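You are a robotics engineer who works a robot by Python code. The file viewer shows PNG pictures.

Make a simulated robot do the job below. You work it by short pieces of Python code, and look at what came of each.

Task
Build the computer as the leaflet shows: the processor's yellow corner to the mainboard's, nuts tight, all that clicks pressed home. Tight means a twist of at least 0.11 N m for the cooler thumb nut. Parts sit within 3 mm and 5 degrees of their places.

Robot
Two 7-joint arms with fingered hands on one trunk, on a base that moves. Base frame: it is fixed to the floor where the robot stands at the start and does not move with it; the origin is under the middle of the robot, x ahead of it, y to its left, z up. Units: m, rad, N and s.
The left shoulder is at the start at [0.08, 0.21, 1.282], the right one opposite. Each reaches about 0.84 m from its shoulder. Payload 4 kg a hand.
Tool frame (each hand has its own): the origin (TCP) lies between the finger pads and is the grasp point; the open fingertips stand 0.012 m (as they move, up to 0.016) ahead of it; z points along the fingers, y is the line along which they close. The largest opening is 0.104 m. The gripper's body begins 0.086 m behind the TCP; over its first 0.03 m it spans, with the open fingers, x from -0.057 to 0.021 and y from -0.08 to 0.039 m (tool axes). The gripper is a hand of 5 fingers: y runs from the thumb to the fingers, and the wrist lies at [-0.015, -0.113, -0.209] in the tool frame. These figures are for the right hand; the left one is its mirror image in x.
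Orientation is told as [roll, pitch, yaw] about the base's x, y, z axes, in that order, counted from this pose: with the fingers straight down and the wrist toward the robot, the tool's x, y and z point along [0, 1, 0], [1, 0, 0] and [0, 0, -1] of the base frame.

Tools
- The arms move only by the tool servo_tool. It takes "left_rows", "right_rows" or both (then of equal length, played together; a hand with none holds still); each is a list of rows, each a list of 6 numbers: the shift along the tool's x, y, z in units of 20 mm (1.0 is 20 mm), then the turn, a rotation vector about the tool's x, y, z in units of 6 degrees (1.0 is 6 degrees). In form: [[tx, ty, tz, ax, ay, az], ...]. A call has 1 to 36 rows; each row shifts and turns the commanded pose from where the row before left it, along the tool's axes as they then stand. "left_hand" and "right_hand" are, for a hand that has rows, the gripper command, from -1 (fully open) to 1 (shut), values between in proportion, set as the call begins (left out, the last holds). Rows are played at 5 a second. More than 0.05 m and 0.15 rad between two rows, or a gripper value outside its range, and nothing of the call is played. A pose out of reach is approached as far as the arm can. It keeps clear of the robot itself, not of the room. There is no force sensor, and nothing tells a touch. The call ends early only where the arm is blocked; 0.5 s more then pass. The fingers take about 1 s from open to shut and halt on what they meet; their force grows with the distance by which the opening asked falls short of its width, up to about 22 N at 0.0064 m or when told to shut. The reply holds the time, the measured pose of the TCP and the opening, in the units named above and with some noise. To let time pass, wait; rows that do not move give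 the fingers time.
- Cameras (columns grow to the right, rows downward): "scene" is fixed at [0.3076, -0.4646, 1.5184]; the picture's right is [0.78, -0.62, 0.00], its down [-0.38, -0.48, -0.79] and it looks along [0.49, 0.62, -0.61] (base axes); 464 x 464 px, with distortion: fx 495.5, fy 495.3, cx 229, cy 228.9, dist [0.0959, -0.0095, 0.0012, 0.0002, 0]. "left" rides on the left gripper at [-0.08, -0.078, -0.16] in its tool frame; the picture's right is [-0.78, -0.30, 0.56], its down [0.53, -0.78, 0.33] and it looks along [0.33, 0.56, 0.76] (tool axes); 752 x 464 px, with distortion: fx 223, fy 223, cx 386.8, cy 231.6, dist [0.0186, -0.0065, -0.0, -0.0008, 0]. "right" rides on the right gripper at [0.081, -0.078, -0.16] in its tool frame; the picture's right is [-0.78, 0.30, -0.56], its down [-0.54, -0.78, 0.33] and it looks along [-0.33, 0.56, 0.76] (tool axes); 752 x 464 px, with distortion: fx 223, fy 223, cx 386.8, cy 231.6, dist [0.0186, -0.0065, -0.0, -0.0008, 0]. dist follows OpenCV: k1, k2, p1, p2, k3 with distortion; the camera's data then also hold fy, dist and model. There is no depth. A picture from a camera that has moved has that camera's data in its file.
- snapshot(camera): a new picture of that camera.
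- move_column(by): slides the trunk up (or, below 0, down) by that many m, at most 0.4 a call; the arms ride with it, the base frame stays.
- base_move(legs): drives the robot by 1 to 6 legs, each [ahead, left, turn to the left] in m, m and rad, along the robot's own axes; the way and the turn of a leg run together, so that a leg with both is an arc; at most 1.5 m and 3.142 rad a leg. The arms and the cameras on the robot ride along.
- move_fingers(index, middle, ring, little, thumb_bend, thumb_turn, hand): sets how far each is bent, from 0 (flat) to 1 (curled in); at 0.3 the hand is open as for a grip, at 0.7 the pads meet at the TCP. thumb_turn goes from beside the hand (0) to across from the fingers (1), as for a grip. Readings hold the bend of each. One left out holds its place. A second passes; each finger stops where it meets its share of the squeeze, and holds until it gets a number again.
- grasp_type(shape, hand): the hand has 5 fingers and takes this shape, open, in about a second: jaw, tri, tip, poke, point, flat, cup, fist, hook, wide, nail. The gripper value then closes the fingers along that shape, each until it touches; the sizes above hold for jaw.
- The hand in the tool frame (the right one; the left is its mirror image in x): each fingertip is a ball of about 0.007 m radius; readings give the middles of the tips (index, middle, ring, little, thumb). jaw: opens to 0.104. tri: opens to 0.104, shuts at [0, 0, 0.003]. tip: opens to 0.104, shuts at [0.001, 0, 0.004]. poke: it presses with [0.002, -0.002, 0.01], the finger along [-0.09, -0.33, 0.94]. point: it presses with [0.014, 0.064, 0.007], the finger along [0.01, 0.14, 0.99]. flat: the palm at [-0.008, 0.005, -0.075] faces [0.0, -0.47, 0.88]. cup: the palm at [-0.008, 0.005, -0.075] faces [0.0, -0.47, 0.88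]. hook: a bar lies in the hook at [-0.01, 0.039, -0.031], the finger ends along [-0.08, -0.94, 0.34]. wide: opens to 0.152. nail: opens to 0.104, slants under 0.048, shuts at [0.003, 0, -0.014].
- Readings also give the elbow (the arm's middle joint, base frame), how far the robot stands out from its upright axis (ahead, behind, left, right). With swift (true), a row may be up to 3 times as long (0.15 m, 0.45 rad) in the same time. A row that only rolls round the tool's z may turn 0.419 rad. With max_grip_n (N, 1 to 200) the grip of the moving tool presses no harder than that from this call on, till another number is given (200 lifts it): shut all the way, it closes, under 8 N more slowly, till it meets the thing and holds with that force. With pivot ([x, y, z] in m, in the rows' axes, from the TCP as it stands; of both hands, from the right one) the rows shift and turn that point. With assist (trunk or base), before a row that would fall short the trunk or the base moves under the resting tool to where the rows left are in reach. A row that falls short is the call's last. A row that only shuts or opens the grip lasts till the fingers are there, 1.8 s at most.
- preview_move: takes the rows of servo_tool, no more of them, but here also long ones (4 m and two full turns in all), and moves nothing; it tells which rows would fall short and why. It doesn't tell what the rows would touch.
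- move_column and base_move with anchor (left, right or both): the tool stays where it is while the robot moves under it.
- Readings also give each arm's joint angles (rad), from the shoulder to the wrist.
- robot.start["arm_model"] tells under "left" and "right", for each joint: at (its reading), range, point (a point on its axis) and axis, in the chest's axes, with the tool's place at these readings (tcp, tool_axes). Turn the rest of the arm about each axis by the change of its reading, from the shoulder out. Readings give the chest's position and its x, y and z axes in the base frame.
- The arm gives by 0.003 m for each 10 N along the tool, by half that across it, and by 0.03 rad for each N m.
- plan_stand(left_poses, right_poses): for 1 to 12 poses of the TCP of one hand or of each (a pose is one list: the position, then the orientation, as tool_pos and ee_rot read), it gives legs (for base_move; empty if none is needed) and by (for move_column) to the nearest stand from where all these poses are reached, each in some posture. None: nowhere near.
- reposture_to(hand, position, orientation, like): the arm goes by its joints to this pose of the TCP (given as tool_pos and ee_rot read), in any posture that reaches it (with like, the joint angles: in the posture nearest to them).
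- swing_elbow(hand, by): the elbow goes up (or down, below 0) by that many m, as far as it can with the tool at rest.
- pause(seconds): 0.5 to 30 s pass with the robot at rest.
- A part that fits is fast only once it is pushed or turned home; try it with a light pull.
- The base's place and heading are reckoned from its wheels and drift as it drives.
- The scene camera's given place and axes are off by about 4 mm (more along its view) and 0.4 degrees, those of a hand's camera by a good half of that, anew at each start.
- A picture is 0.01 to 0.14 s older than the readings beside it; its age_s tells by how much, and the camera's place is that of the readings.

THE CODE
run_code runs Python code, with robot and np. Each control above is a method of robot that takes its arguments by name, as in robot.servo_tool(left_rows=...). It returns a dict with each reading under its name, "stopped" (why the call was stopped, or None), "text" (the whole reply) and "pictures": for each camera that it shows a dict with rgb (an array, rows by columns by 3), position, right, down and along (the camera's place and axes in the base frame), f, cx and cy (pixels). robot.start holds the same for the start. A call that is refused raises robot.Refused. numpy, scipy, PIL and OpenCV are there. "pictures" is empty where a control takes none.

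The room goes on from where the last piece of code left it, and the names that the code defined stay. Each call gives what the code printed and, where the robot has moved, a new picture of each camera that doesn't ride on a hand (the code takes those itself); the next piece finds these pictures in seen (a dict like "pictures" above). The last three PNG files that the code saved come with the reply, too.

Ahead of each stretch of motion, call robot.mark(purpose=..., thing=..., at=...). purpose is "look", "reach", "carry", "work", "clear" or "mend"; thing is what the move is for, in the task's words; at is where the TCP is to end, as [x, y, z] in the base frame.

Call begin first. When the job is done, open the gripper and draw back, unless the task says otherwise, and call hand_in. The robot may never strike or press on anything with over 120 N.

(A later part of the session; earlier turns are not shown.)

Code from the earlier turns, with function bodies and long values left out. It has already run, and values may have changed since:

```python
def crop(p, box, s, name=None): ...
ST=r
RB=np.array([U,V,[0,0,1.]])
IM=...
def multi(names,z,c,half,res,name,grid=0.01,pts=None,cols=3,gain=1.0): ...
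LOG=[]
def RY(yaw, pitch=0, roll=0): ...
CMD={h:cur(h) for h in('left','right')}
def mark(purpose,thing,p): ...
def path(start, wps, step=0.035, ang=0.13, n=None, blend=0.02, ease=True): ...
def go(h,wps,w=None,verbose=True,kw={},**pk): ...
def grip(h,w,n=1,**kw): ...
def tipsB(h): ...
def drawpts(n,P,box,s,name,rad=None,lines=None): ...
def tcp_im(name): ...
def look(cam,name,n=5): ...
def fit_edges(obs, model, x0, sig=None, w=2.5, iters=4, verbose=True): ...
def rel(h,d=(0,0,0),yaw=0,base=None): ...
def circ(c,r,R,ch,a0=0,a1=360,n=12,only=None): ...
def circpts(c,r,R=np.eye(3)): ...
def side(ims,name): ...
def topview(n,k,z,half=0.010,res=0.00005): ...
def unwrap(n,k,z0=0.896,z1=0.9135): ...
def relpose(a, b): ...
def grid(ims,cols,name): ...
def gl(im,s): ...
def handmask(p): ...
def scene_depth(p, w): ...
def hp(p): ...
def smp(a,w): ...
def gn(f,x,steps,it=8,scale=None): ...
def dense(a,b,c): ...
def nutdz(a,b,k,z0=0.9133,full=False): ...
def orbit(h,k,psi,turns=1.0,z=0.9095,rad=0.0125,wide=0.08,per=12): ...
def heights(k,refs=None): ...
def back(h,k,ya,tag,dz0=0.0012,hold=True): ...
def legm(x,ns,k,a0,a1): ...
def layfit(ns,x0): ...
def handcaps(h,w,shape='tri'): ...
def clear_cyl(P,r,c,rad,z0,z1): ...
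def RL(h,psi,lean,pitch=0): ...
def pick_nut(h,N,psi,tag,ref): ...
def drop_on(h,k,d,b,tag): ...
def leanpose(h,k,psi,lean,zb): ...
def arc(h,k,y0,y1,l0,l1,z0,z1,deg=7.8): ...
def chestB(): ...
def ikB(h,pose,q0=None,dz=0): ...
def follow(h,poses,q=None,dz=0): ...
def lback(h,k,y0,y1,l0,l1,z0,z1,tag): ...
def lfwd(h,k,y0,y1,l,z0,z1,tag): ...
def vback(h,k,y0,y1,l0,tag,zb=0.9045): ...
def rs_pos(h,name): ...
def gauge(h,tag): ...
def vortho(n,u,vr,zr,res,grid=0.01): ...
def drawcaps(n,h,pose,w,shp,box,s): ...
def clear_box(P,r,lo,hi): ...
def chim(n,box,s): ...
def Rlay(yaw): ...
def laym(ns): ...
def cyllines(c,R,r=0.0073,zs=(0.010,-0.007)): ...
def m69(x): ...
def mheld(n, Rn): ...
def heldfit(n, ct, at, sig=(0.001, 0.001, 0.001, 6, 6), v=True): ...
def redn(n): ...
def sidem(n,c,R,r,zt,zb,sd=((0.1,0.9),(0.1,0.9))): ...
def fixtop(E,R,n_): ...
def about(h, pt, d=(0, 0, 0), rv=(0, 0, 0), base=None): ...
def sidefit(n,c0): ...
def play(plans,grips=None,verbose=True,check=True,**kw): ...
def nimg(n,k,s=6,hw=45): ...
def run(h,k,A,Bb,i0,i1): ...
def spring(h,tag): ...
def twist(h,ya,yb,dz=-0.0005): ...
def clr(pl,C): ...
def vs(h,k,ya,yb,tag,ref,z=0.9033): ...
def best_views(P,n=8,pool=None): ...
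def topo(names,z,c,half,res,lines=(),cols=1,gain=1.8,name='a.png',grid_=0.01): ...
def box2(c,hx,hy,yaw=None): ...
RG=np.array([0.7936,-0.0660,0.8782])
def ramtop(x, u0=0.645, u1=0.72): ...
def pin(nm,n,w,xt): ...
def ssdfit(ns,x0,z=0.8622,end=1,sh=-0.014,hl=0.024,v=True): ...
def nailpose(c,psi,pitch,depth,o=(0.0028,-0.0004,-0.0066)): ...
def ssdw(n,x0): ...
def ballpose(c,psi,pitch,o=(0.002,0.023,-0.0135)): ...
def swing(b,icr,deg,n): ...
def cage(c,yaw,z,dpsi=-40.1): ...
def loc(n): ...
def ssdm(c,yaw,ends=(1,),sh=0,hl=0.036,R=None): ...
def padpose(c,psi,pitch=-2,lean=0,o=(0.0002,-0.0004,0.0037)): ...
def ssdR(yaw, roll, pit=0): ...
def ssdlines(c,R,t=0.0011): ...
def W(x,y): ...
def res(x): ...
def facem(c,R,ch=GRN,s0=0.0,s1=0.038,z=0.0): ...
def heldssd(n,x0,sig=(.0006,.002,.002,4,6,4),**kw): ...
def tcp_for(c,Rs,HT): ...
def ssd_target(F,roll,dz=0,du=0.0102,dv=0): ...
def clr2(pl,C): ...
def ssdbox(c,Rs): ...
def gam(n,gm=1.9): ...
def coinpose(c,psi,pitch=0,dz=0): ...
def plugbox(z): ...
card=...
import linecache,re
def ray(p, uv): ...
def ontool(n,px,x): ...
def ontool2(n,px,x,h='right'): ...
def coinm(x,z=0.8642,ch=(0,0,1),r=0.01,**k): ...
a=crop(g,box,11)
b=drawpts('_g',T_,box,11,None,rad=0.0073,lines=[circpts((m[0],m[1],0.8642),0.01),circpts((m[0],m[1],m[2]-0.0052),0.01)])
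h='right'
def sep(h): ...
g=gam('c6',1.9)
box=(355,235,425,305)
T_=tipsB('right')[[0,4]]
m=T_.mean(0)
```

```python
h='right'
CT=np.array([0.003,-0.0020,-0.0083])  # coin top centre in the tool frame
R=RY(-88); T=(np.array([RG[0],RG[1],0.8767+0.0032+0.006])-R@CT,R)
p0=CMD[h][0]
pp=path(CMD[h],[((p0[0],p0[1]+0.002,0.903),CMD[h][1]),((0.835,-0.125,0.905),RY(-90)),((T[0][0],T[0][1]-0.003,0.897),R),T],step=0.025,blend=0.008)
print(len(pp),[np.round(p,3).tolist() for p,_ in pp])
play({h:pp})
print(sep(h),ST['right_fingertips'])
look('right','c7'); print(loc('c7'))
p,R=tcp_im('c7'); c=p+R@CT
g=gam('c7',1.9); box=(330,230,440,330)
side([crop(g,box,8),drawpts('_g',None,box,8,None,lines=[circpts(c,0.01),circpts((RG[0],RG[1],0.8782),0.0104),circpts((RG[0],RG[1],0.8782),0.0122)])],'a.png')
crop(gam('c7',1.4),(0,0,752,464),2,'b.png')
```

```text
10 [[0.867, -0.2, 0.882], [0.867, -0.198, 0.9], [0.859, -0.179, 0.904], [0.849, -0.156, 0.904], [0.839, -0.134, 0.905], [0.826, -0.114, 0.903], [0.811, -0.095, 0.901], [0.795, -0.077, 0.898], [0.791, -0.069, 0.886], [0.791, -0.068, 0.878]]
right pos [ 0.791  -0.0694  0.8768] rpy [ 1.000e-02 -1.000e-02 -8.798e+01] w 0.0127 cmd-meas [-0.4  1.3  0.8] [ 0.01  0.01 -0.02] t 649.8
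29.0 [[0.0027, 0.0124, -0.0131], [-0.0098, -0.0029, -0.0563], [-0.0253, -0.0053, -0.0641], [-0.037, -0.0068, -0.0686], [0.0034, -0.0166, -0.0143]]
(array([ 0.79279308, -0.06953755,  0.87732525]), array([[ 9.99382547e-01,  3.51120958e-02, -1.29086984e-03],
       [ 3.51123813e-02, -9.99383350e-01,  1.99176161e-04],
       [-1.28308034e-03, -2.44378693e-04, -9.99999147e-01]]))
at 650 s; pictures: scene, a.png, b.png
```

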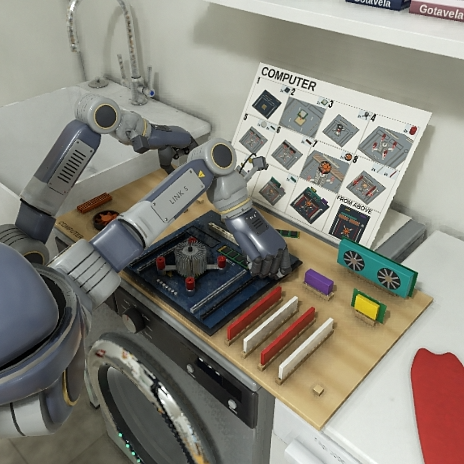

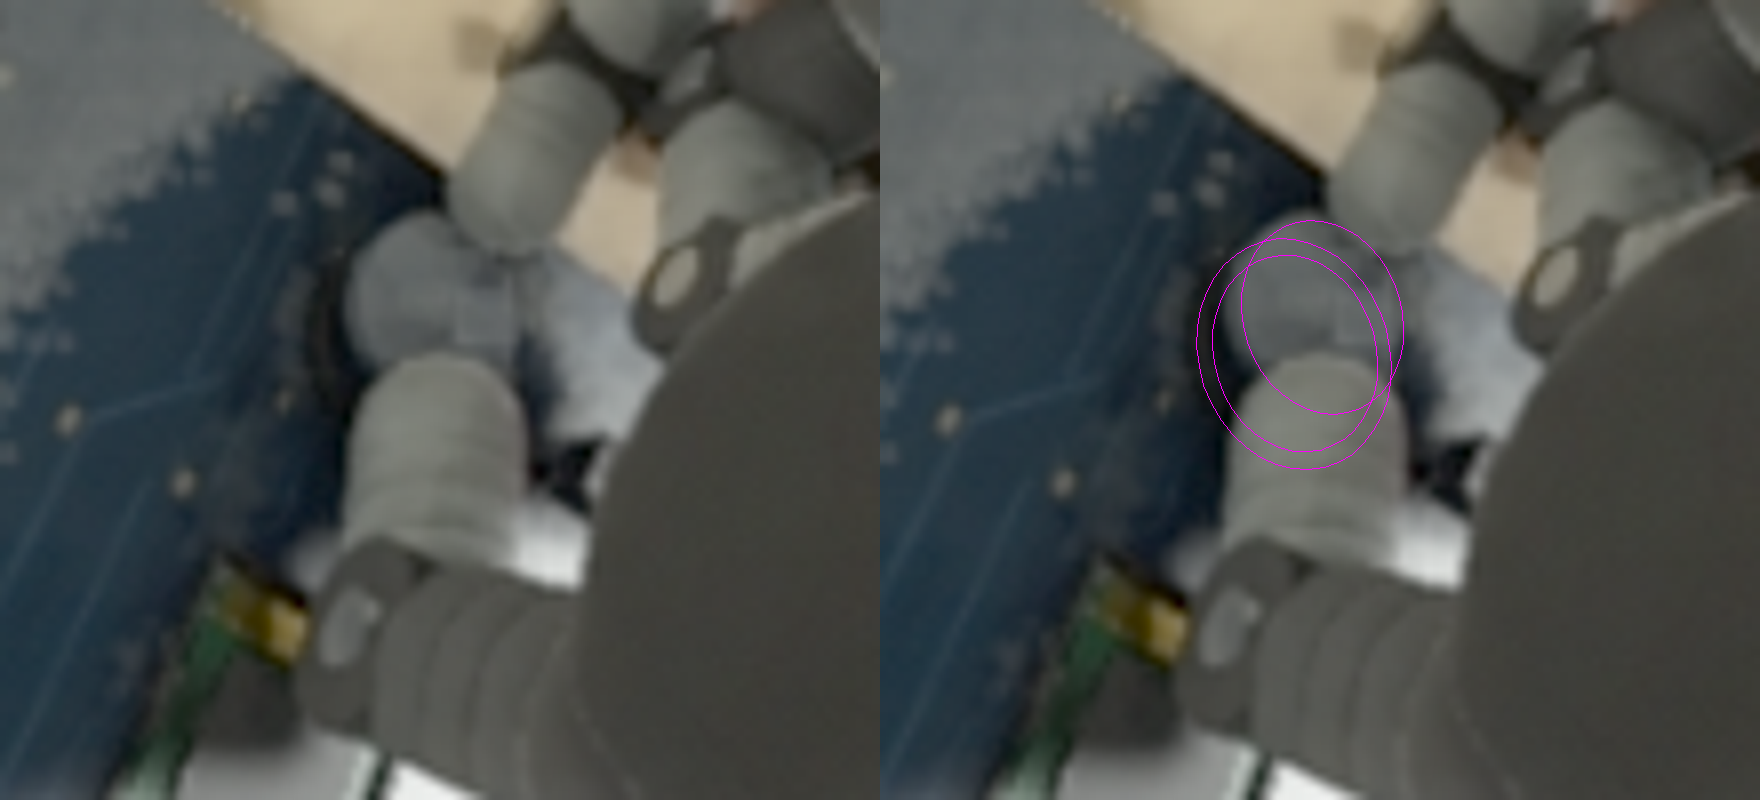

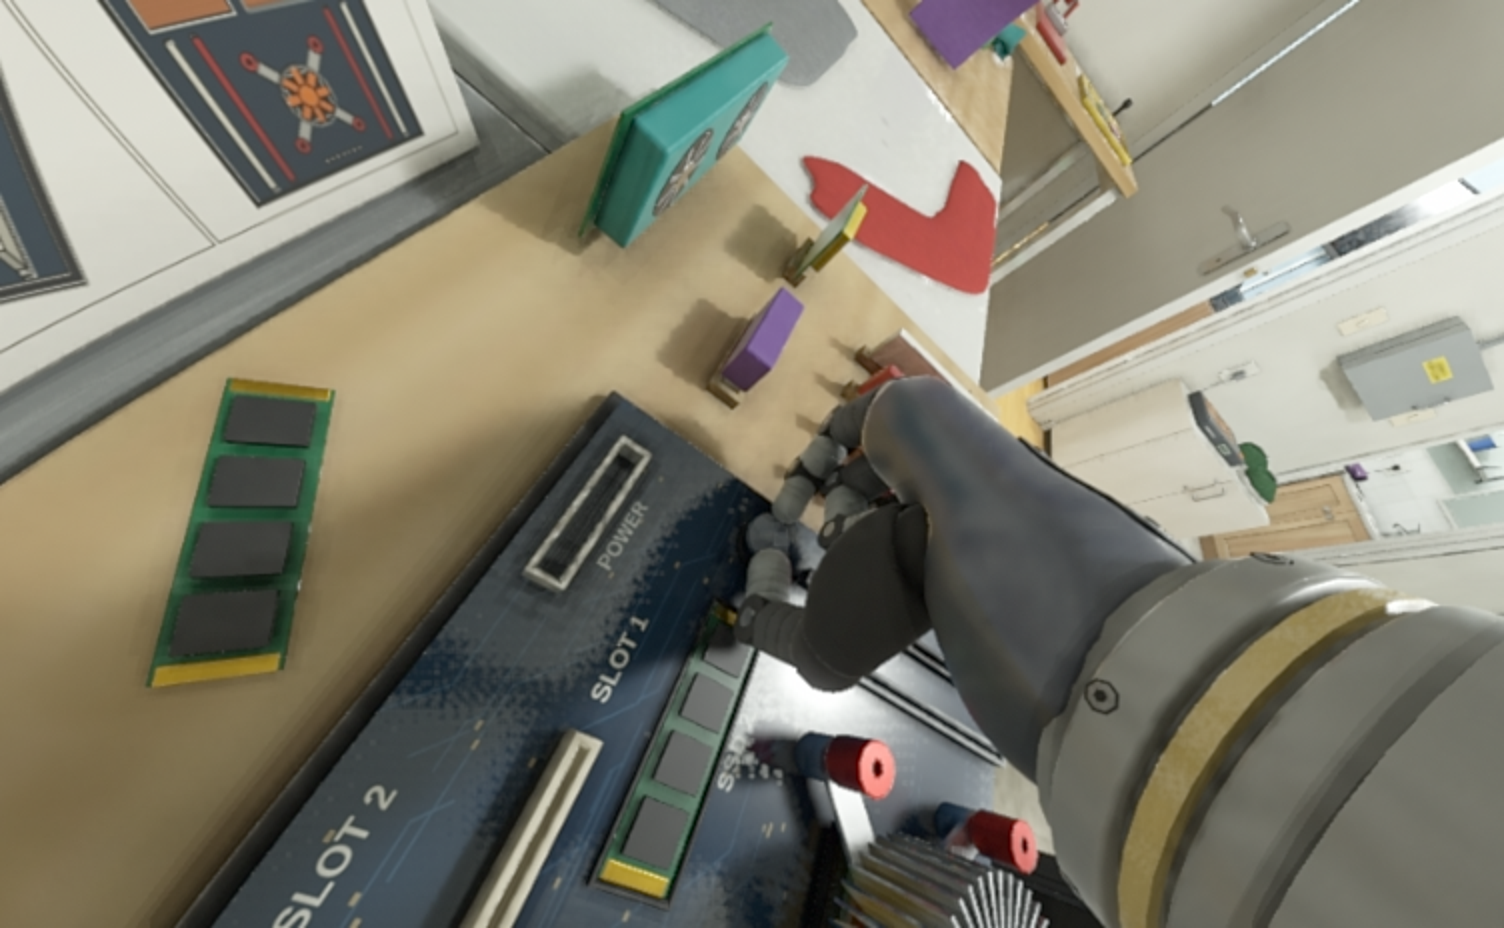

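```python
for b in best_views((RG[0],RG[1],0.877),40): print(b[1:],round(b[0],3),end='; ')
multi(['c7','c0','R62','R61','s2e','c1l'],0.8767,(0.805,-0.062),(0.03,0.035),0.00013,'a.png',gain=1.8)
```

```text
('R62', [-0.17, 0.15], [127, 324]) 0.161; ('c7', [-0.48, -0.49], [380, 273]) 0.193; ('R31', [0.49, 0.66], [65, 124]) 0.203; ('R61', [-0.13, 0.09], [159, 333]) 0.211; ('R30', [0.44, 0.59], [85, 149]) 0.219; ('L18', [0.23, -0.29], [732, 425]) 0.228; ('s2c', [0.81, -1.0], [409, 305]) 0.228; ('s2b', [0.78, -0.96], [408, 305]) 0.23; ('s2d', [0.5, -0.74], [408, 291]) 0.23; ('s2a', [0.75, -0.95], [407, 308]) 0.234; ('FL10a', [0.66, -0.3], [522, 158]) 0.238; ('FL14a', [0.65, -0.3], [523, 158]) 0.238; ('FL13a', [0.66, -0.3], [522, 157]) 0.238; ('FL11a', [0.65, -0.31], [523, 158]) 0.238; ('FL12a', [0.66, -0.3], [522, 158]) 0.239; ('NR13b', [0.27, -0.74], [263, 149]) 0.239; ('NR12b', [0.26, -0.73], [266, 152]) 0.239; ('FR8a', [0.77, -0.0], [401, 352]) 0.241; ('FR12a', [0.77, -0.01], [402, 352]) 0.241; ('FR11a', [0.77, -0.0], [402, 352]) 0.241; ('FR17a', [0.77, -0.01], [401, 352]) 0.241; ('FR3a', [0.77, -0.01], [402, 352]) 0.241; ('FR15a', [0.76, -0.01], [401, 352]) 0.241; ('FR4a', [0.77, -0.0], [401, 352]) 0.241; ('FR13a', [0.76, -0.01], [402, 352]) 0.242; ('FR18a', [0.76, -0.0], [402, 351]) 0.242; ('FR16a', [0.77, -0.01], [402, 351]) 0.242; ('FR14a', [0.76, -0.0], [402, 351]) 0.242; ('FR7a', [0.77, -0.01], [402, 351]) 0.242; ('FR6a', [0.76, -0.0], [402, 351]) 0.242; ('FR9a', [0.76, -0.01], [402, 351]) 0.242; ('FR10a', [0.77, -0.01], [402, 352]) 0.242; ('FR2a', [0.77, -0.01], [401, 351]) 0.242; ('FR5a', [0.77, -0.01], [401, 352]) 0.242; ('R25', [0.8, -0.05], [407, 348]) 0.243; ('s2e', [0.46, -0.9], [430, 305]) 0.244; ('R24', [0.79, -0.06], [406, 349]) 0.244; ('R23', [0.77, -0.05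], [403, 349]) 0.249; ('R22', [0.73, -0.04], [397, 347]) 0.256; ('FRo', [0.76, -0.44], [420, 348]) 0.257; def locate(name,search=0.004,thr=0.8,v=True,rot=0.0015):
    # per-picture pose from the known marks
    for it in range(2):
        matchall([name],search if it==0 else 0.002,thr,v and it==0)
        ks=[k for k,F in FE.items() if name in F['obs'] and len(F['obs'])>=3]
        if len(ks)<3: print('few marks',ks); return None
        X=np.array([FE[k]['X'] for k in ks]); o=np.array([FE[k]['obs'][name] for k in ks])
at 650 s; pictures: a.png
```

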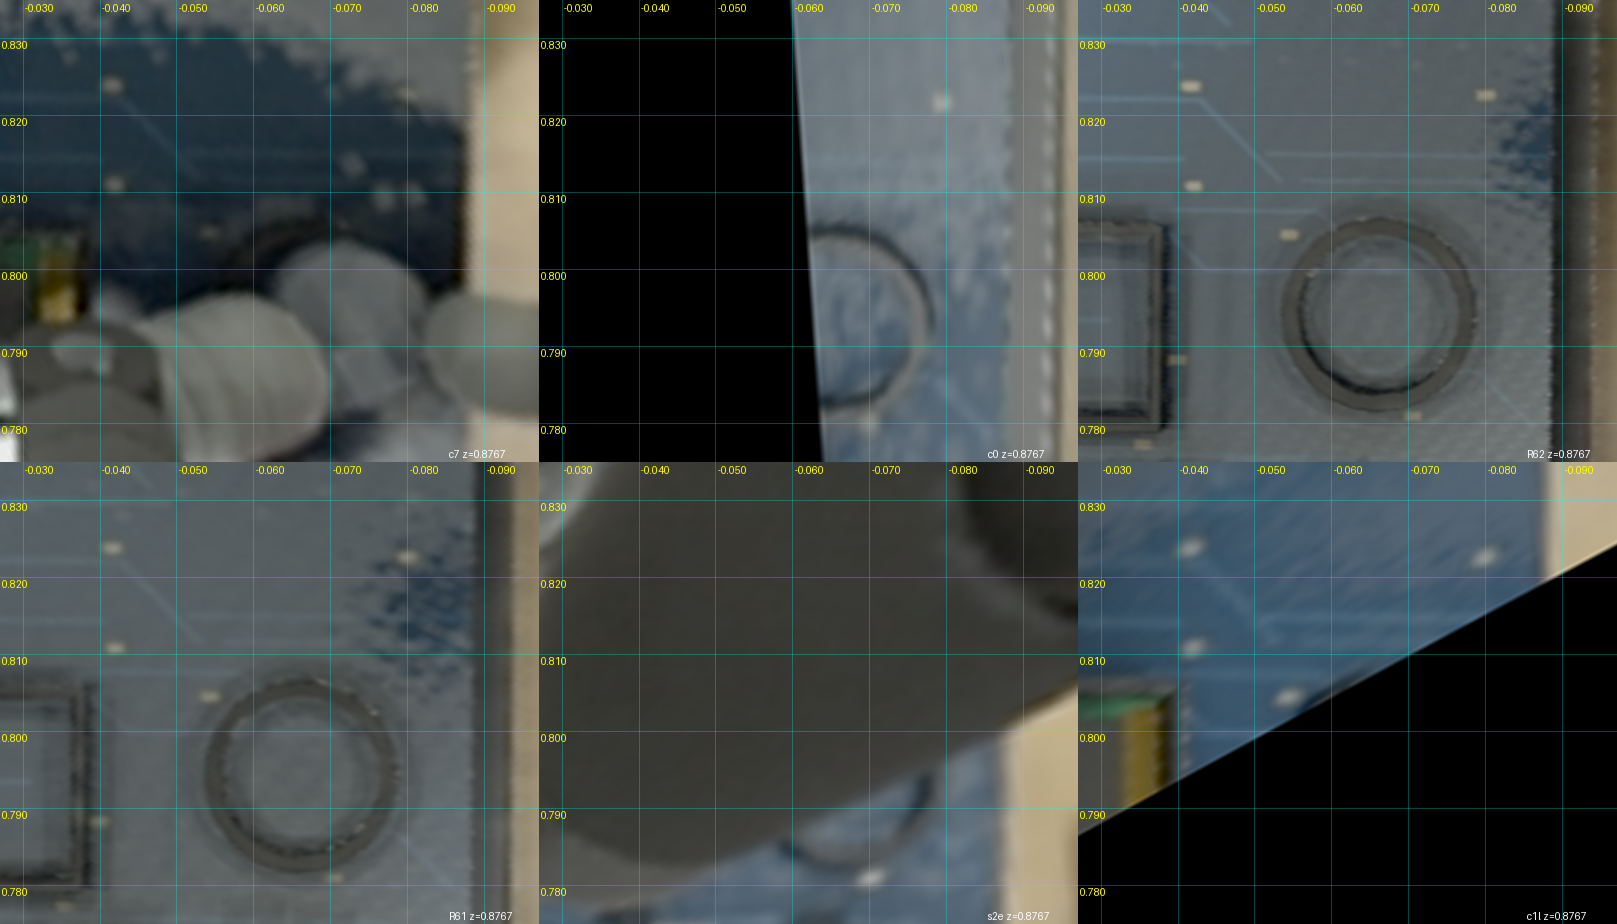

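```python
h='right'
RG=np.array([0.7943,-0.0662,0.8767])
def coinsil(x,ch=(1,1,1)):
    c=np.array([x[0],x[1],x[2]])
    return circ(c,0.01,np.eye(3),np.array(ch)/3,a0=-25,a1=60,n=8)+circ(c+[0,0,0.0032],0.01,np.eye(3),np.array(ch)/3,a0=-65,a1=-35,n=3)+circ(c+[0,0,0.0032],0.01,np.eye(3),np.array(ch)/3,a0=160,a1=190,n=3)
xc=fit_edges(['c7'],coinsil,[0.7967,-0.0686,0.8826],(.002,.002,.0002),w=2)
p,R=tcp_im('c7'); CB=R.T@(xc-p); print('coin bottom in tool',CB)
rs_pos(h,'c7')
R=CMD[h][1]; T=(RG+[0,0,0.0024]-R@CB,R); print(T[0]-CMD[h][0])
go(h,[T],n=2)
look('right','c8'); print(loc('c8'),sep(h))
p,R=tcp_im('c8'); c=p+R@CB; print(c)
xc=fit_edges(['c8'],coinsil,c,(.001,.001,.0001),w=2)
g=gam('c8',2.0); box=(345,235,425,315)
side([crop(g,box,10),drawpts('_g',None,box,10,None,lines=[circpts(xc,0.01),circpts(RG,0.0126)])],'a.png')
multi(['c8','R62'],0.8767,(0.800,-0.062),(0.025,0.03),0.0001,'b.png',gain=2.0)
```

```text
fit [ 0.796  -0.068   0.8826] sd [0.0001 0.0002 0.0002] n 27 rms 0.3029
coin bottom in tool [ 0.00323009 -0.00140087 -0.00527115]
resync [ 2.1 -1.4 -0.3]
[-0.00167232  0.00182481 -0.0034964 ]
right pos [ 0.7905 -0.0671  0.8745] rpy [ 1.000e-02 -4.000e-02 -8.795e+01] w 0.0127 cmd-meas [ 0.6 -0.6 -0.7] [ 0.04  0.01 -0.05] t 650.6
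(array([ 0.79154748, -0.06778808,  0.87421866]), array([[ 9.99355547e-01,  3.58914770e-02, -5.40464158e-04],
       [ 3.58913990e-02, -9.99355684e-01, -1.53370450e-04],
       [-5.45620621e-04,  1.33873595e-04, -9.99999842e-01]])) 29.0
[ 0.79472806 -0.06627137  0.87948786]
fit [ 0.7937 -0.0673  0.8795] sd [0.0001 0.0001 0.0001] n 22 rms 0.2103
at 651 s; pictures: scene, a.png, b.png
```

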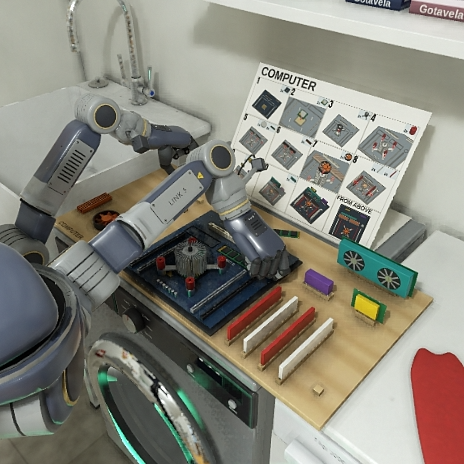

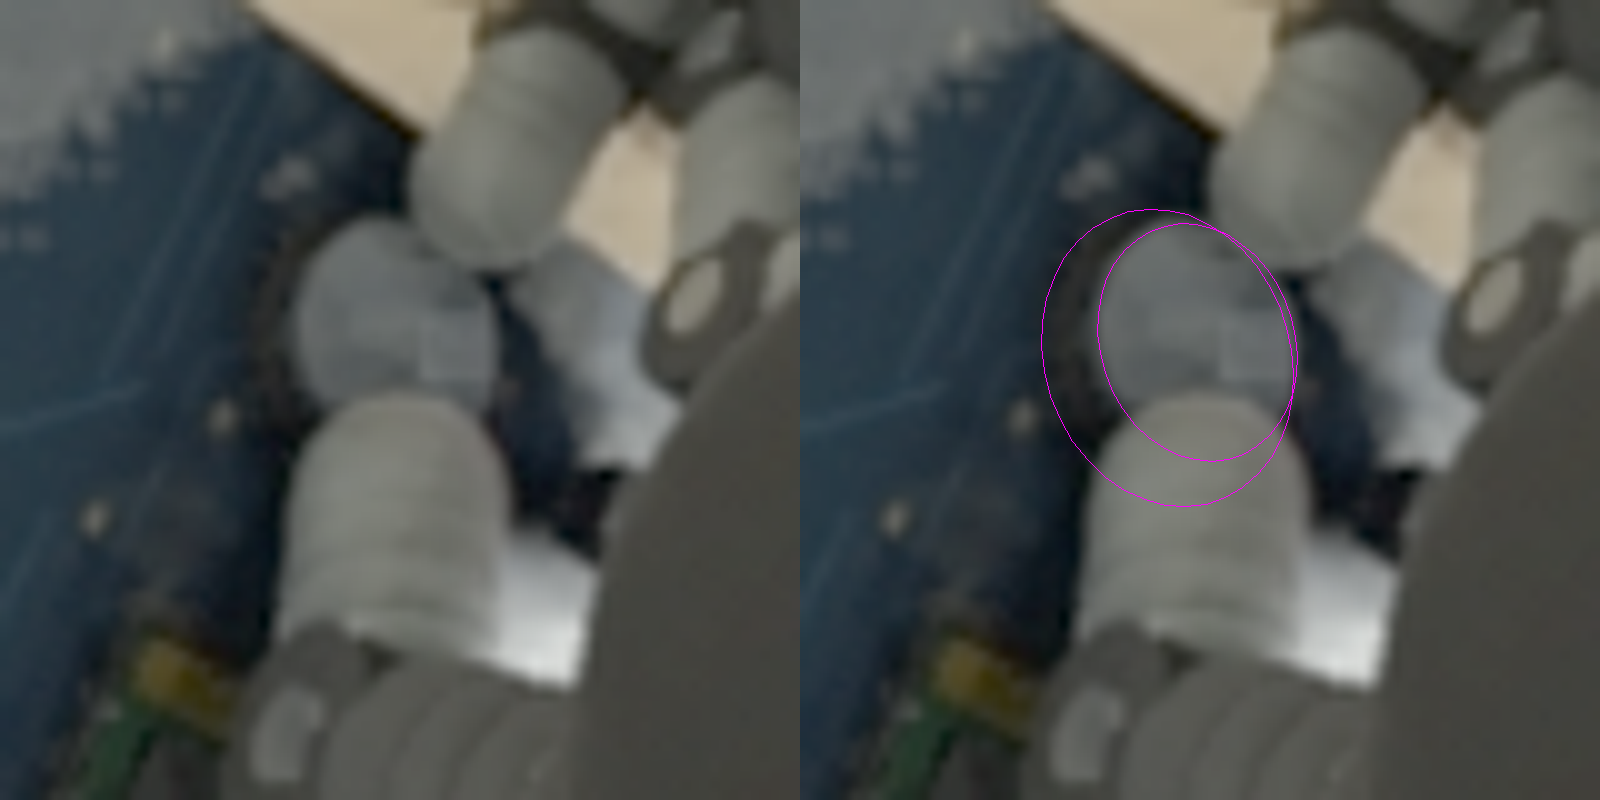

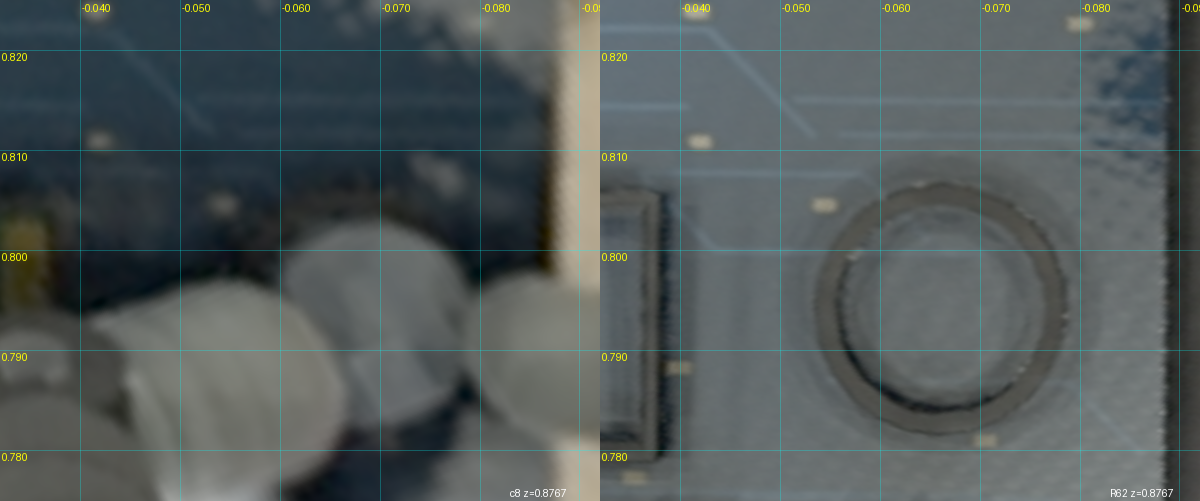

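```python
h='right'
go(h,[rel(h,(-0.0007,0.0005,-0.0012))],n=1)
look('right','c9'); print(loc('c9')[0],sep(h))
grip(h,0.026)
look('right','c10'); print(loc('c10')[0],sep(h))
multi(['c9','c10','R62'],0.8767,(0.797,-0.064),(0.022,0.025),0.0001,'b.png',gain=2.0)
g=gam('c10',2.0); box=(345,235,425,315)
side([crop(g,box,10),drawpts('_g',None,box,10,None,lines=[circpts(RG+[0,0,0.0032],0.01),circpts(RG,0.0126)])],'a.png')
```

```text
right pos [ 0.7891 -0.0665  0.8726] rpy [-5.00e-02  0.00e+00 -8.79e+01] w 0.0127 cmd-meas [ 1.3 -0.7  0.1] [-0.   -0.05 -0.1 ] t 651.3
[ 0.79091697 -0.06761256  0.87314453] 29.0
right pos [ 0.7892 -0.0664  0.8724] rpy [-5.00e-02  1.00e-02 -8.79e+01] w 0.0258 cmd-meas [ 1.2 -0.8  0.3] [-0.01 -0.05 -0.1 ] t 652.6
[ 0.79104722 -0.06758009  0.87301843] 41.1
at 653 s; pictures: scene, b.png, a.png
```

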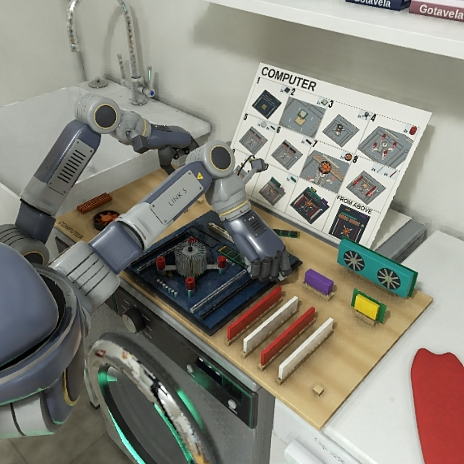

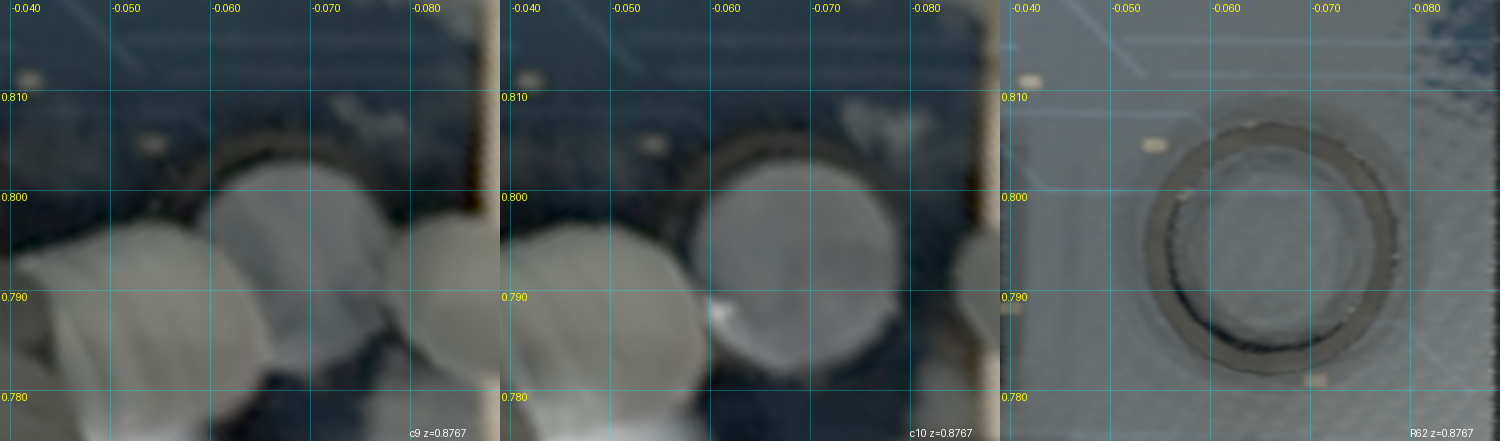

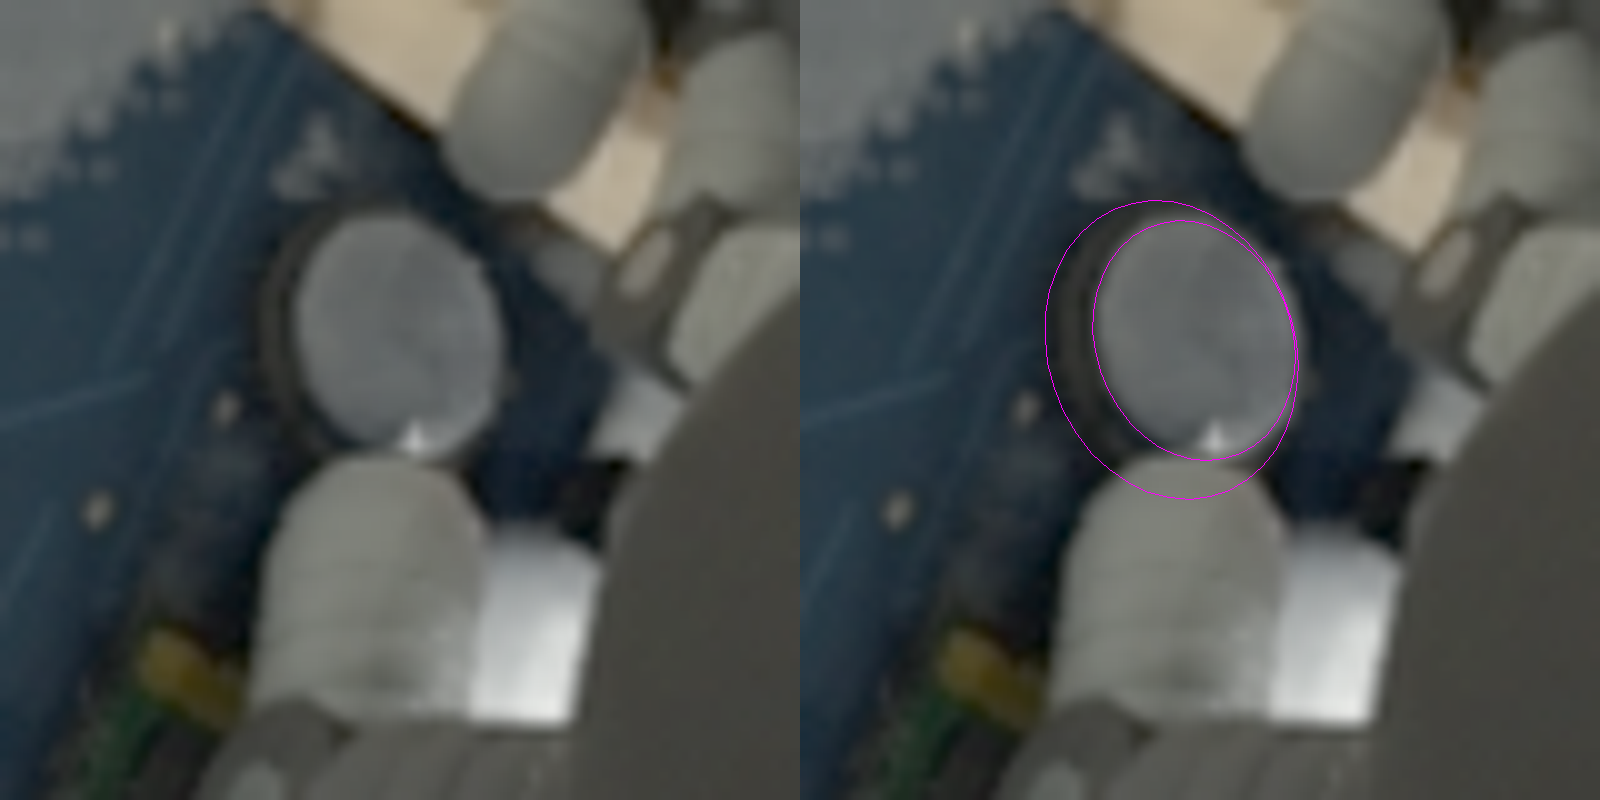

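```python
h='right'
rs_pos(h,'c10')
R=CMD[h][1]; c=np.r_[RG[:2],0]-R@np.array([0.003,-0.0005,0])
mark('work','coin',c+[0,0,0.867])
go(h,[(c+[0,0,0.8805],R)],n=1)
play({h:[(c+[0,0,z],R) for z in (0.8805,0.8795,0.8765,0.8735,0.8705,0.8675,0.8660,0.8660)]},{h:1.0},max_grip_n=200)
look('right','c11'); print(loc('c11')[0],sep(h),ST['right_fingertips'])
g=gam('c11',2.0); box=(335,225,435,325); crop(g,box,8,'a.png')
```

```text
resync [ 0.6 -0.4  0.4]
right pos [ 0.7906 -0.0666  0.8802] rpy [-2.000e-02 -2.000e-02 -8.804e+01] w 0.0258 cmd-meas [ 0.7 -0.2  0.3] [ 0.02 -0.02  0.04] t 653.2
right pos [ 0.7899 -0.0664  0.8731] rpy [  0.67  -0.16 -88.16] w 0.0001 cmd-meas [ 1.4 -0.4 -7.1] [0.14 0.68 0.16] t 656.3
[ 0.7910187  -0.06693416  0.87297839] 10.2 [[0.0046, 0.0026, -0.0148], [-0.0076, -0.0019, -0.0584], [-0.024, -0.0054, -0.0646], [-0.0373, -0.0063, -0.07], [0.0018, -0.0071, -0.0165]]
at 656 s; pictures: scene, a.png
```

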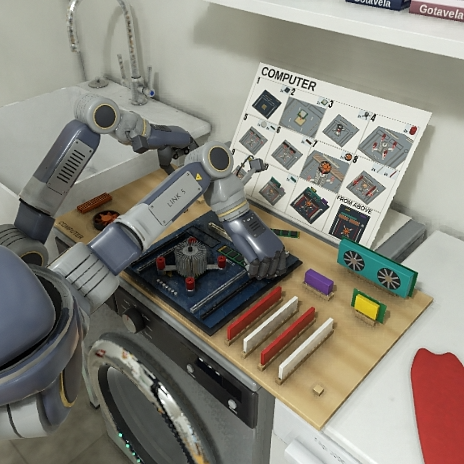

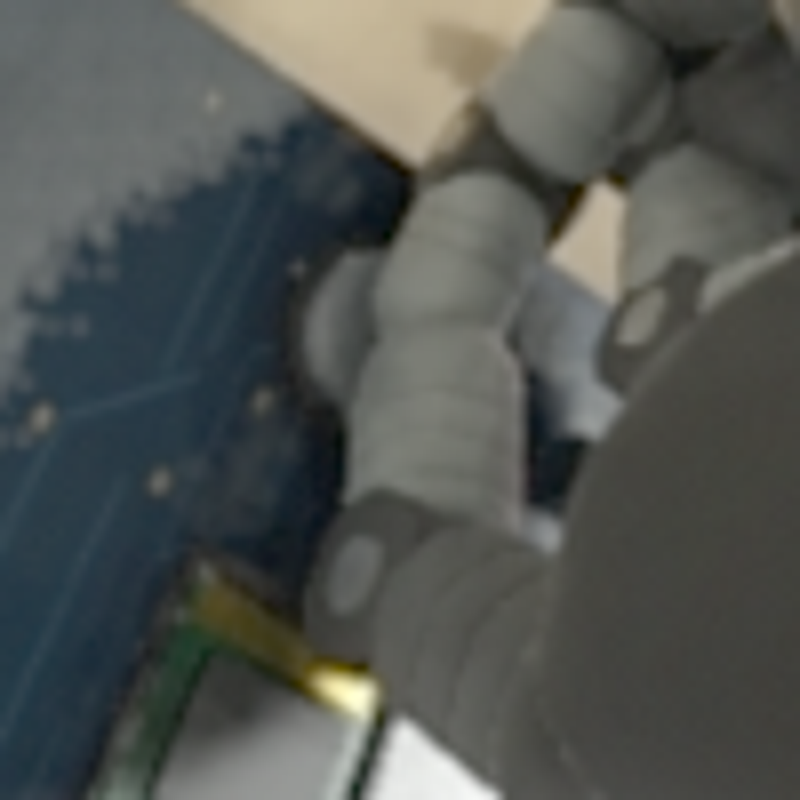

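```python
import ast
def fld(t,k):
    m=re.search(r'^'+re.escape(k)+r': (.*)$',t,re.M); return ast.literal_eval(m.group(1)) if m else None
for i,t in enumerate(LOG):
    if 'right_shape: nail' in t:
        T_=np.array(fld(t,'right_fingertips')); p=RB@np.array(fld(t,'right_tool_pos')); e=np.degrees(fld(t,'right_ee_rot'))
        print(i,fld(t,'t'),np.round(p,4),np.round(e,1),'sep %.1f'%((T_[0,1]-T_[4,1])*1e3),np.round(T_[0]*1e3,1),np.round(T_[4]*1e3,1))
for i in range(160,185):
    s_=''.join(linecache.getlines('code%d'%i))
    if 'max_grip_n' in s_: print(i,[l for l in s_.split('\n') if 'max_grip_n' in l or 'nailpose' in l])
```

```text
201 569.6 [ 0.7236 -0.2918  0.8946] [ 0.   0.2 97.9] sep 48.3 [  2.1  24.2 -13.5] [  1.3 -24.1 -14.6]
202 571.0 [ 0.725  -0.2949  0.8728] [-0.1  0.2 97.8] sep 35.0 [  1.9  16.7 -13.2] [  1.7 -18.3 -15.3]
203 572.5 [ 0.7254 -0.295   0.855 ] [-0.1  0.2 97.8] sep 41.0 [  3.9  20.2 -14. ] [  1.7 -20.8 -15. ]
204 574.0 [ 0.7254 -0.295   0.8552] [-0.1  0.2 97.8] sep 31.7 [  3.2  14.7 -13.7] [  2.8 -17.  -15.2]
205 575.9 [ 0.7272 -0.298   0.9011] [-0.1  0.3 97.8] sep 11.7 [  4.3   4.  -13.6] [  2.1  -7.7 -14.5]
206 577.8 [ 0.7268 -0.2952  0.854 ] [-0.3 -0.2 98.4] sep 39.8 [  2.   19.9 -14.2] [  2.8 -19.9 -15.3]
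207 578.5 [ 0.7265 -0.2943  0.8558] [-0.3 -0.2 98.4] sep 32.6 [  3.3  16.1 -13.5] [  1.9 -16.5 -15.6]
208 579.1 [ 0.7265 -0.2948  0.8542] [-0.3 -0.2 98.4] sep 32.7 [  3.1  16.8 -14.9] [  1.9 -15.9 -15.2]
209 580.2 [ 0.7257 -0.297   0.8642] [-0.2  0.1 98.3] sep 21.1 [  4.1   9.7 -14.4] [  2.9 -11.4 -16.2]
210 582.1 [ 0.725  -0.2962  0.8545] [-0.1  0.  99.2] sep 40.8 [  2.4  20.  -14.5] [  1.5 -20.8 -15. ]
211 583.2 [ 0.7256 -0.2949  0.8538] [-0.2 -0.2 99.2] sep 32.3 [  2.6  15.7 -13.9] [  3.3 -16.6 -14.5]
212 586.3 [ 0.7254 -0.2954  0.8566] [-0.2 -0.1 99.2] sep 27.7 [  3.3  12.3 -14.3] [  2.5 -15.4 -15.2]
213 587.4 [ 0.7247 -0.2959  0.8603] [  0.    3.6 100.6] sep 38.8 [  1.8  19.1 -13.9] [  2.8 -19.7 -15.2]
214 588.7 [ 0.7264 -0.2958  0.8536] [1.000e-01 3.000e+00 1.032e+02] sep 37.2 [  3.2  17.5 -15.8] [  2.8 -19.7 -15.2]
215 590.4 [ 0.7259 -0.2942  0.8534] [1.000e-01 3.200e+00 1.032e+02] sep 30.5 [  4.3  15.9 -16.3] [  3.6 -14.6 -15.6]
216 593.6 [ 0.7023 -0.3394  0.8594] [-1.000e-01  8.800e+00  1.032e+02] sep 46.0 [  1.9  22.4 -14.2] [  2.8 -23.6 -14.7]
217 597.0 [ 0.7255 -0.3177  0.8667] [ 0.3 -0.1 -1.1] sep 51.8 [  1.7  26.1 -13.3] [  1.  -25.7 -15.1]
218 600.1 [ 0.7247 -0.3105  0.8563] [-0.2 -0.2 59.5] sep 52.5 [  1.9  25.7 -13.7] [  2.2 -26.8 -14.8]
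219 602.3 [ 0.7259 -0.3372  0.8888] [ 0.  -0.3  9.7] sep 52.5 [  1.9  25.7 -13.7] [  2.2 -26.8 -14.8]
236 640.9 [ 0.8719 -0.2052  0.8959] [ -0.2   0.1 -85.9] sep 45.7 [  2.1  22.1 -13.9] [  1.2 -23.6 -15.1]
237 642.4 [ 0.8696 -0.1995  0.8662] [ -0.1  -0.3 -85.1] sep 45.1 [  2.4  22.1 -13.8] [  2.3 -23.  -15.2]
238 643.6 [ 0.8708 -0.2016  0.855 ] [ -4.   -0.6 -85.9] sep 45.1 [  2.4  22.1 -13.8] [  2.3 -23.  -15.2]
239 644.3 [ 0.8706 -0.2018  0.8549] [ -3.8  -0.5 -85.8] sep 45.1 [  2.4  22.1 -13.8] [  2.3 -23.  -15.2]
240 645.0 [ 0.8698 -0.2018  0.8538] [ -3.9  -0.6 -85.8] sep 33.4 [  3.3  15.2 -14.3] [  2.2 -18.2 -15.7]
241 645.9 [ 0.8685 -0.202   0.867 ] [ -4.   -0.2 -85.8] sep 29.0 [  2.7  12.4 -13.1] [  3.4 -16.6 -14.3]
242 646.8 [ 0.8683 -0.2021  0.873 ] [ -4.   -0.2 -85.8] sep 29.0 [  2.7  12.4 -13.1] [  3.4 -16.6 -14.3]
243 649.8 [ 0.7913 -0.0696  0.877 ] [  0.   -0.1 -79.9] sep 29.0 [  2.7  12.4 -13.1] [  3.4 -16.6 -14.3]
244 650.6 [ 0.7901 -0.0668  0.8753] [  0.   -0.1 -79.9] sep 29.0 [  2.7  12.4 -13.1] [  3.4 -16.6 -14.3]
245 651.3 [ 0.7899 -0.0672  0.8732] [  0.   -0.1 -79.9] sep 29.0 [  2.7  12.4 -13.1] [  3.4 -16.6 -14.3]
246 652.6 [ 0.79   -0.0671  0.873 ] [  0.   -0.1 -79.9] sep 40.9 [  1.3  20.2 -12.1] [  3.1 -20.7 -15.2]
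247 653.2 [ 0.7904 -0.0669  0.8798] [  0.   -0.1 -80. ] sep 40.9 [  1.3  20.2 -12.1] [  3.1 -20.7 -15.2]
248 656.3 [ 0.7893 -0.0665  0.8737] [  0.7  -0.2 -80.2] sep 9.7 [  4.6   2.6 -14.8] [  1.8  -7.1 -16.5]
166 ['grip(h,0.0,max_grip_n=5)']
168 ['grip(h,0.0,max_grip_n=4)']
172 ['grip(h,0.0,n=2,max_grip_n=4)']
at 656 s; pictures: none, as the robot has not moved
```

```python
h='right'
PK=(np.array([0.70,-0.20,1.00]),RY(60))
mark('clear','coin',PK[0])
go(h,[rel(h,(0,0,0.032))],w=0.026,n=3)
look('right','c12'); print(loc('c12')[0])
multi(['c10','c12','R62'],0.8767,(0.797,-0.064),(0.022,0.025),0.0001,'b.png',gain=2.0)
for n in('c10','c12'): d=RG-IM[n]['position']; print(n,d[:2]/-d[2])
for b in best_views((0.93,0.28,0.865),12): print(b[1:],round(b[0],3),end='; ')
```

```text
right pos [ 0.7894 -0.0674  0.8981] rpy [-5.00e-02  2.00e-02 -8.81e+01] w 0.0254 cmd-meas [ 1.9  0.6 -0.1] [-0.02 -0.05  0.1 ] t 657.6
[ 0.79063398 -0.06737605  0.8979271 ]
c10 [-0.47279275 -0.52019857]
c12 [-0.40663051 -0.44852064]
('L17', [0.17, 1.06], [346, 257]) 0.259; ('L32', [0.56, 1.1], [315, 305]) 0.271; ('L31', [0.56, 1.1], [316, 304]) 0.271; ('L16', [0.14, 0.94], [360, 263]) 0.272; ('L11', [0.92, 0.3], [404, 188]) 0.28; ('L34', [1.32, -0.58], [294, 317]) 0.3; ('L10', [0.78, 0.25], [415, 201]) 0.306; ('L22', [0.43, 0.82], [349, 308]) 0.31; ('L30', [0.43, 0.82], [349, 308]) 0.31; ('c1l', [0.91, 0.51], [376, 299]) 0.325; ('L35', [1.04, -0.47], [324, 318]) 0.327; ('L68', [1.04, -0.46], [324, 318]) 0.328;
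at 658 s; pictures: scene, b.png
```

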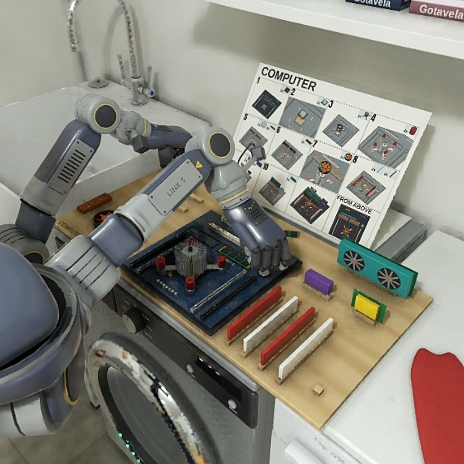

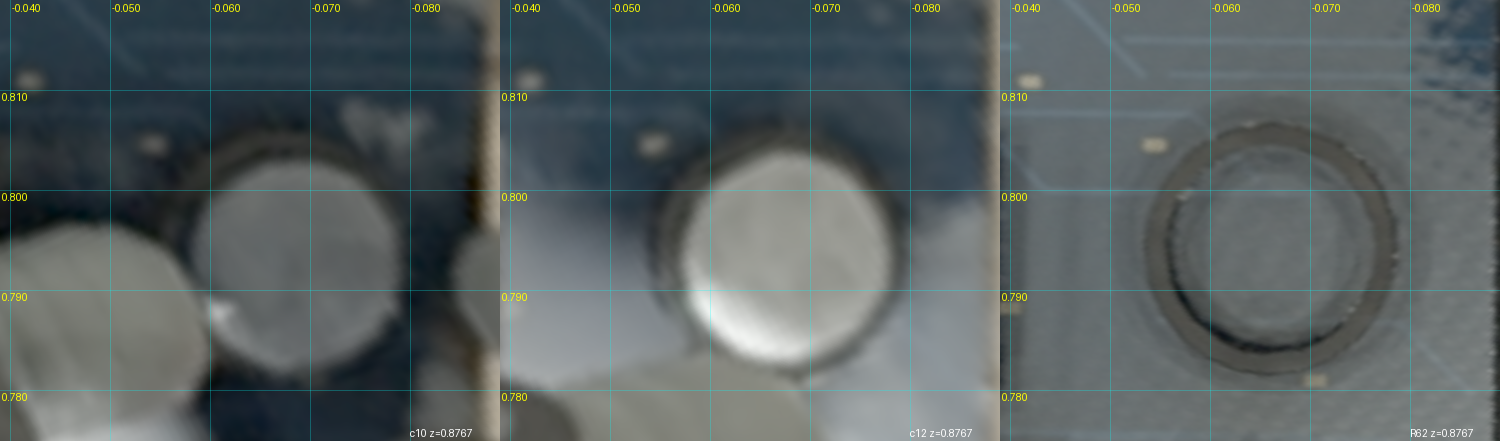

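```python
multi(['s2d','s2e','c12','c1l'],0.8778,(0.793,0.028),(0.017,0.022),0.0001,'b.png',gain=1.8,cols=4)
for n in('s2d','s2e','c12','c1l'): d=np.array([0.793,0.04,0.878])-IM[n]['position']; print(n,d[:2]/-d[2])
multi(['L17','L11','L34','c1l'],0.861,(0.93,0.20),(0.085,0.25),0.0006,'a.png',gain=1.3,cols=2,grid=0.02)
```

```text
s2d [ 0.49767245 -0.12715066]
s2e [ 0.45723489 -0.28122178]
c12 [-0.41684438  0.14140955]
c1l [ 0.31939887 -0.59313656]
at 658 s; pictures: b.png, a.png
```

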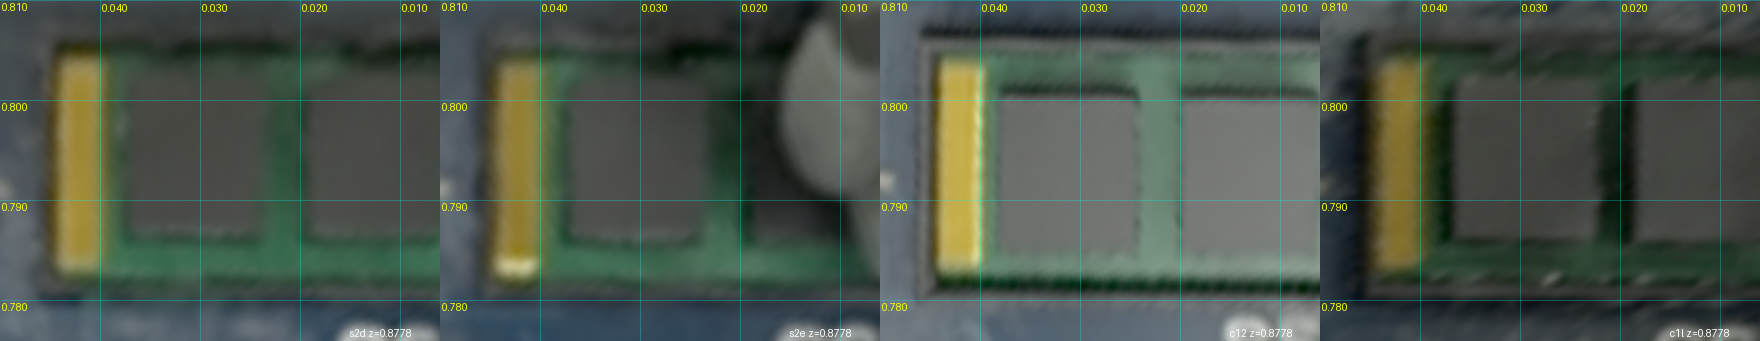

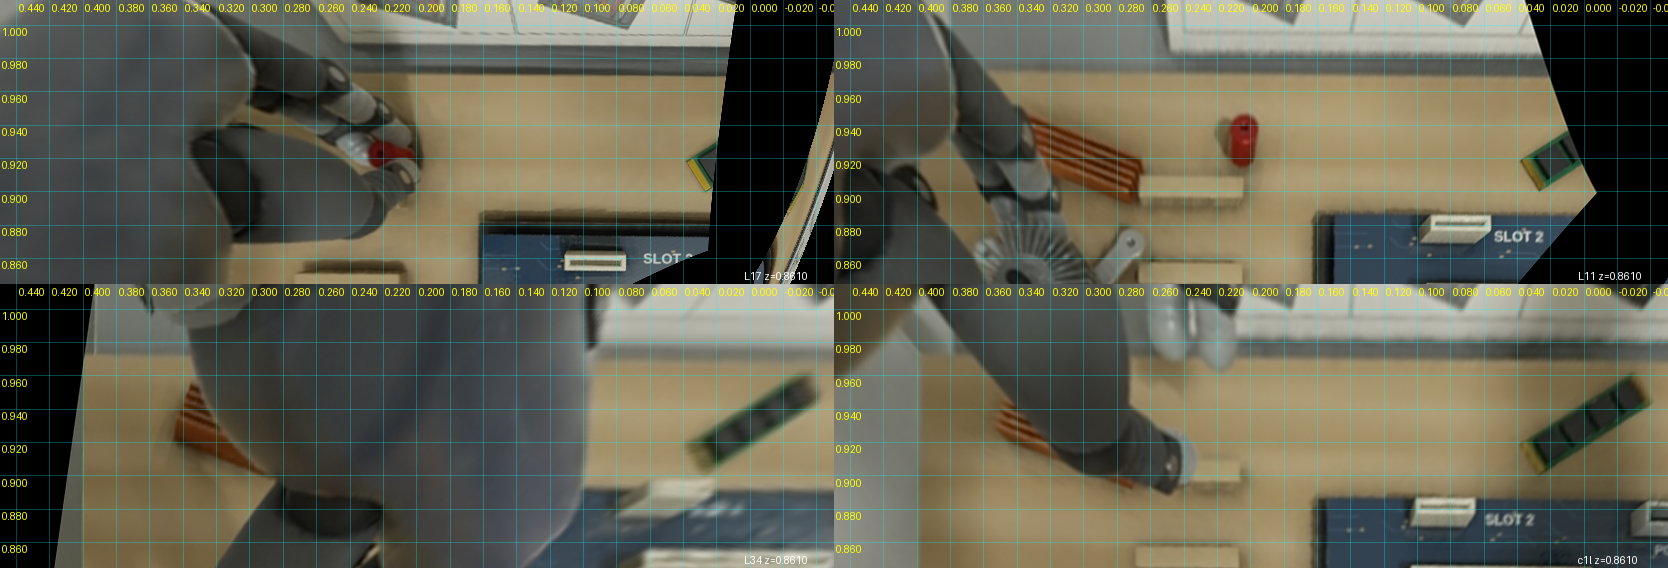

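```python
print(loc('c0l')[0])
look('scene','sc1',n=8)
ns=['c0l','L11','L10','L35','L22','L16']
multi(ns,0.861,(0.925,0.315),(0.055,0.095),0.00035,'a.png',gain=1.4,cols=3)
multi(ns,0.871,(0.925,0.315),(0.055,0.095),0.00035,'b.png',gain=1.4,cols=3)
for n in ns: d=np.array([0.92,0.31,0.865])-IM[n]['position']; print(n,np.round(d[:2]/-d[2],2))
for b in best_views((0.722,0.38,0.865),12): print(b[1:],round(b[0],3),end='; ')
```

```text
[0.8605968  0.2118361  1.07295101]
c0l [0.56 0.42]
L11 [0.87 0.45]
L10 [0.73 0.38]
L35 [ 1.   -0.33]
L22 [0.38 0.95]
L16 [0.09 1.09]
('L34', [0.1, 0.0], [523, 342]) 0.172; ('L35', [0.08, -0.0], [529, 338]) 0.216; ('L68', [0.08, -0.0], [529, 339]) 0.217; ('L11', [-0.11, 0.8], [376, 415]) 0.259; ('L81', [0.33, -0.37], [427, 280]) 0.267; ('L10', [-0.1, 0.67], [396, 406]) 0.287; ('L5', [0.78, 1.4], [283, 298]) 0.323; ('L3', [0.75, 1.37], [286, 300]) 0.326; ('Tcs', [0.39, 1.24], [377, 194]) 0.332; ('Tb', [0.39, 1.25], [360, 101]) 0.333; ('Ta', [0.39, 1.25], [360, 98]) 0.333; ('Tco', [0.39, 1.24], [362, 111]) 0.334;
at 658 s; pictures: a.png, b.png
```

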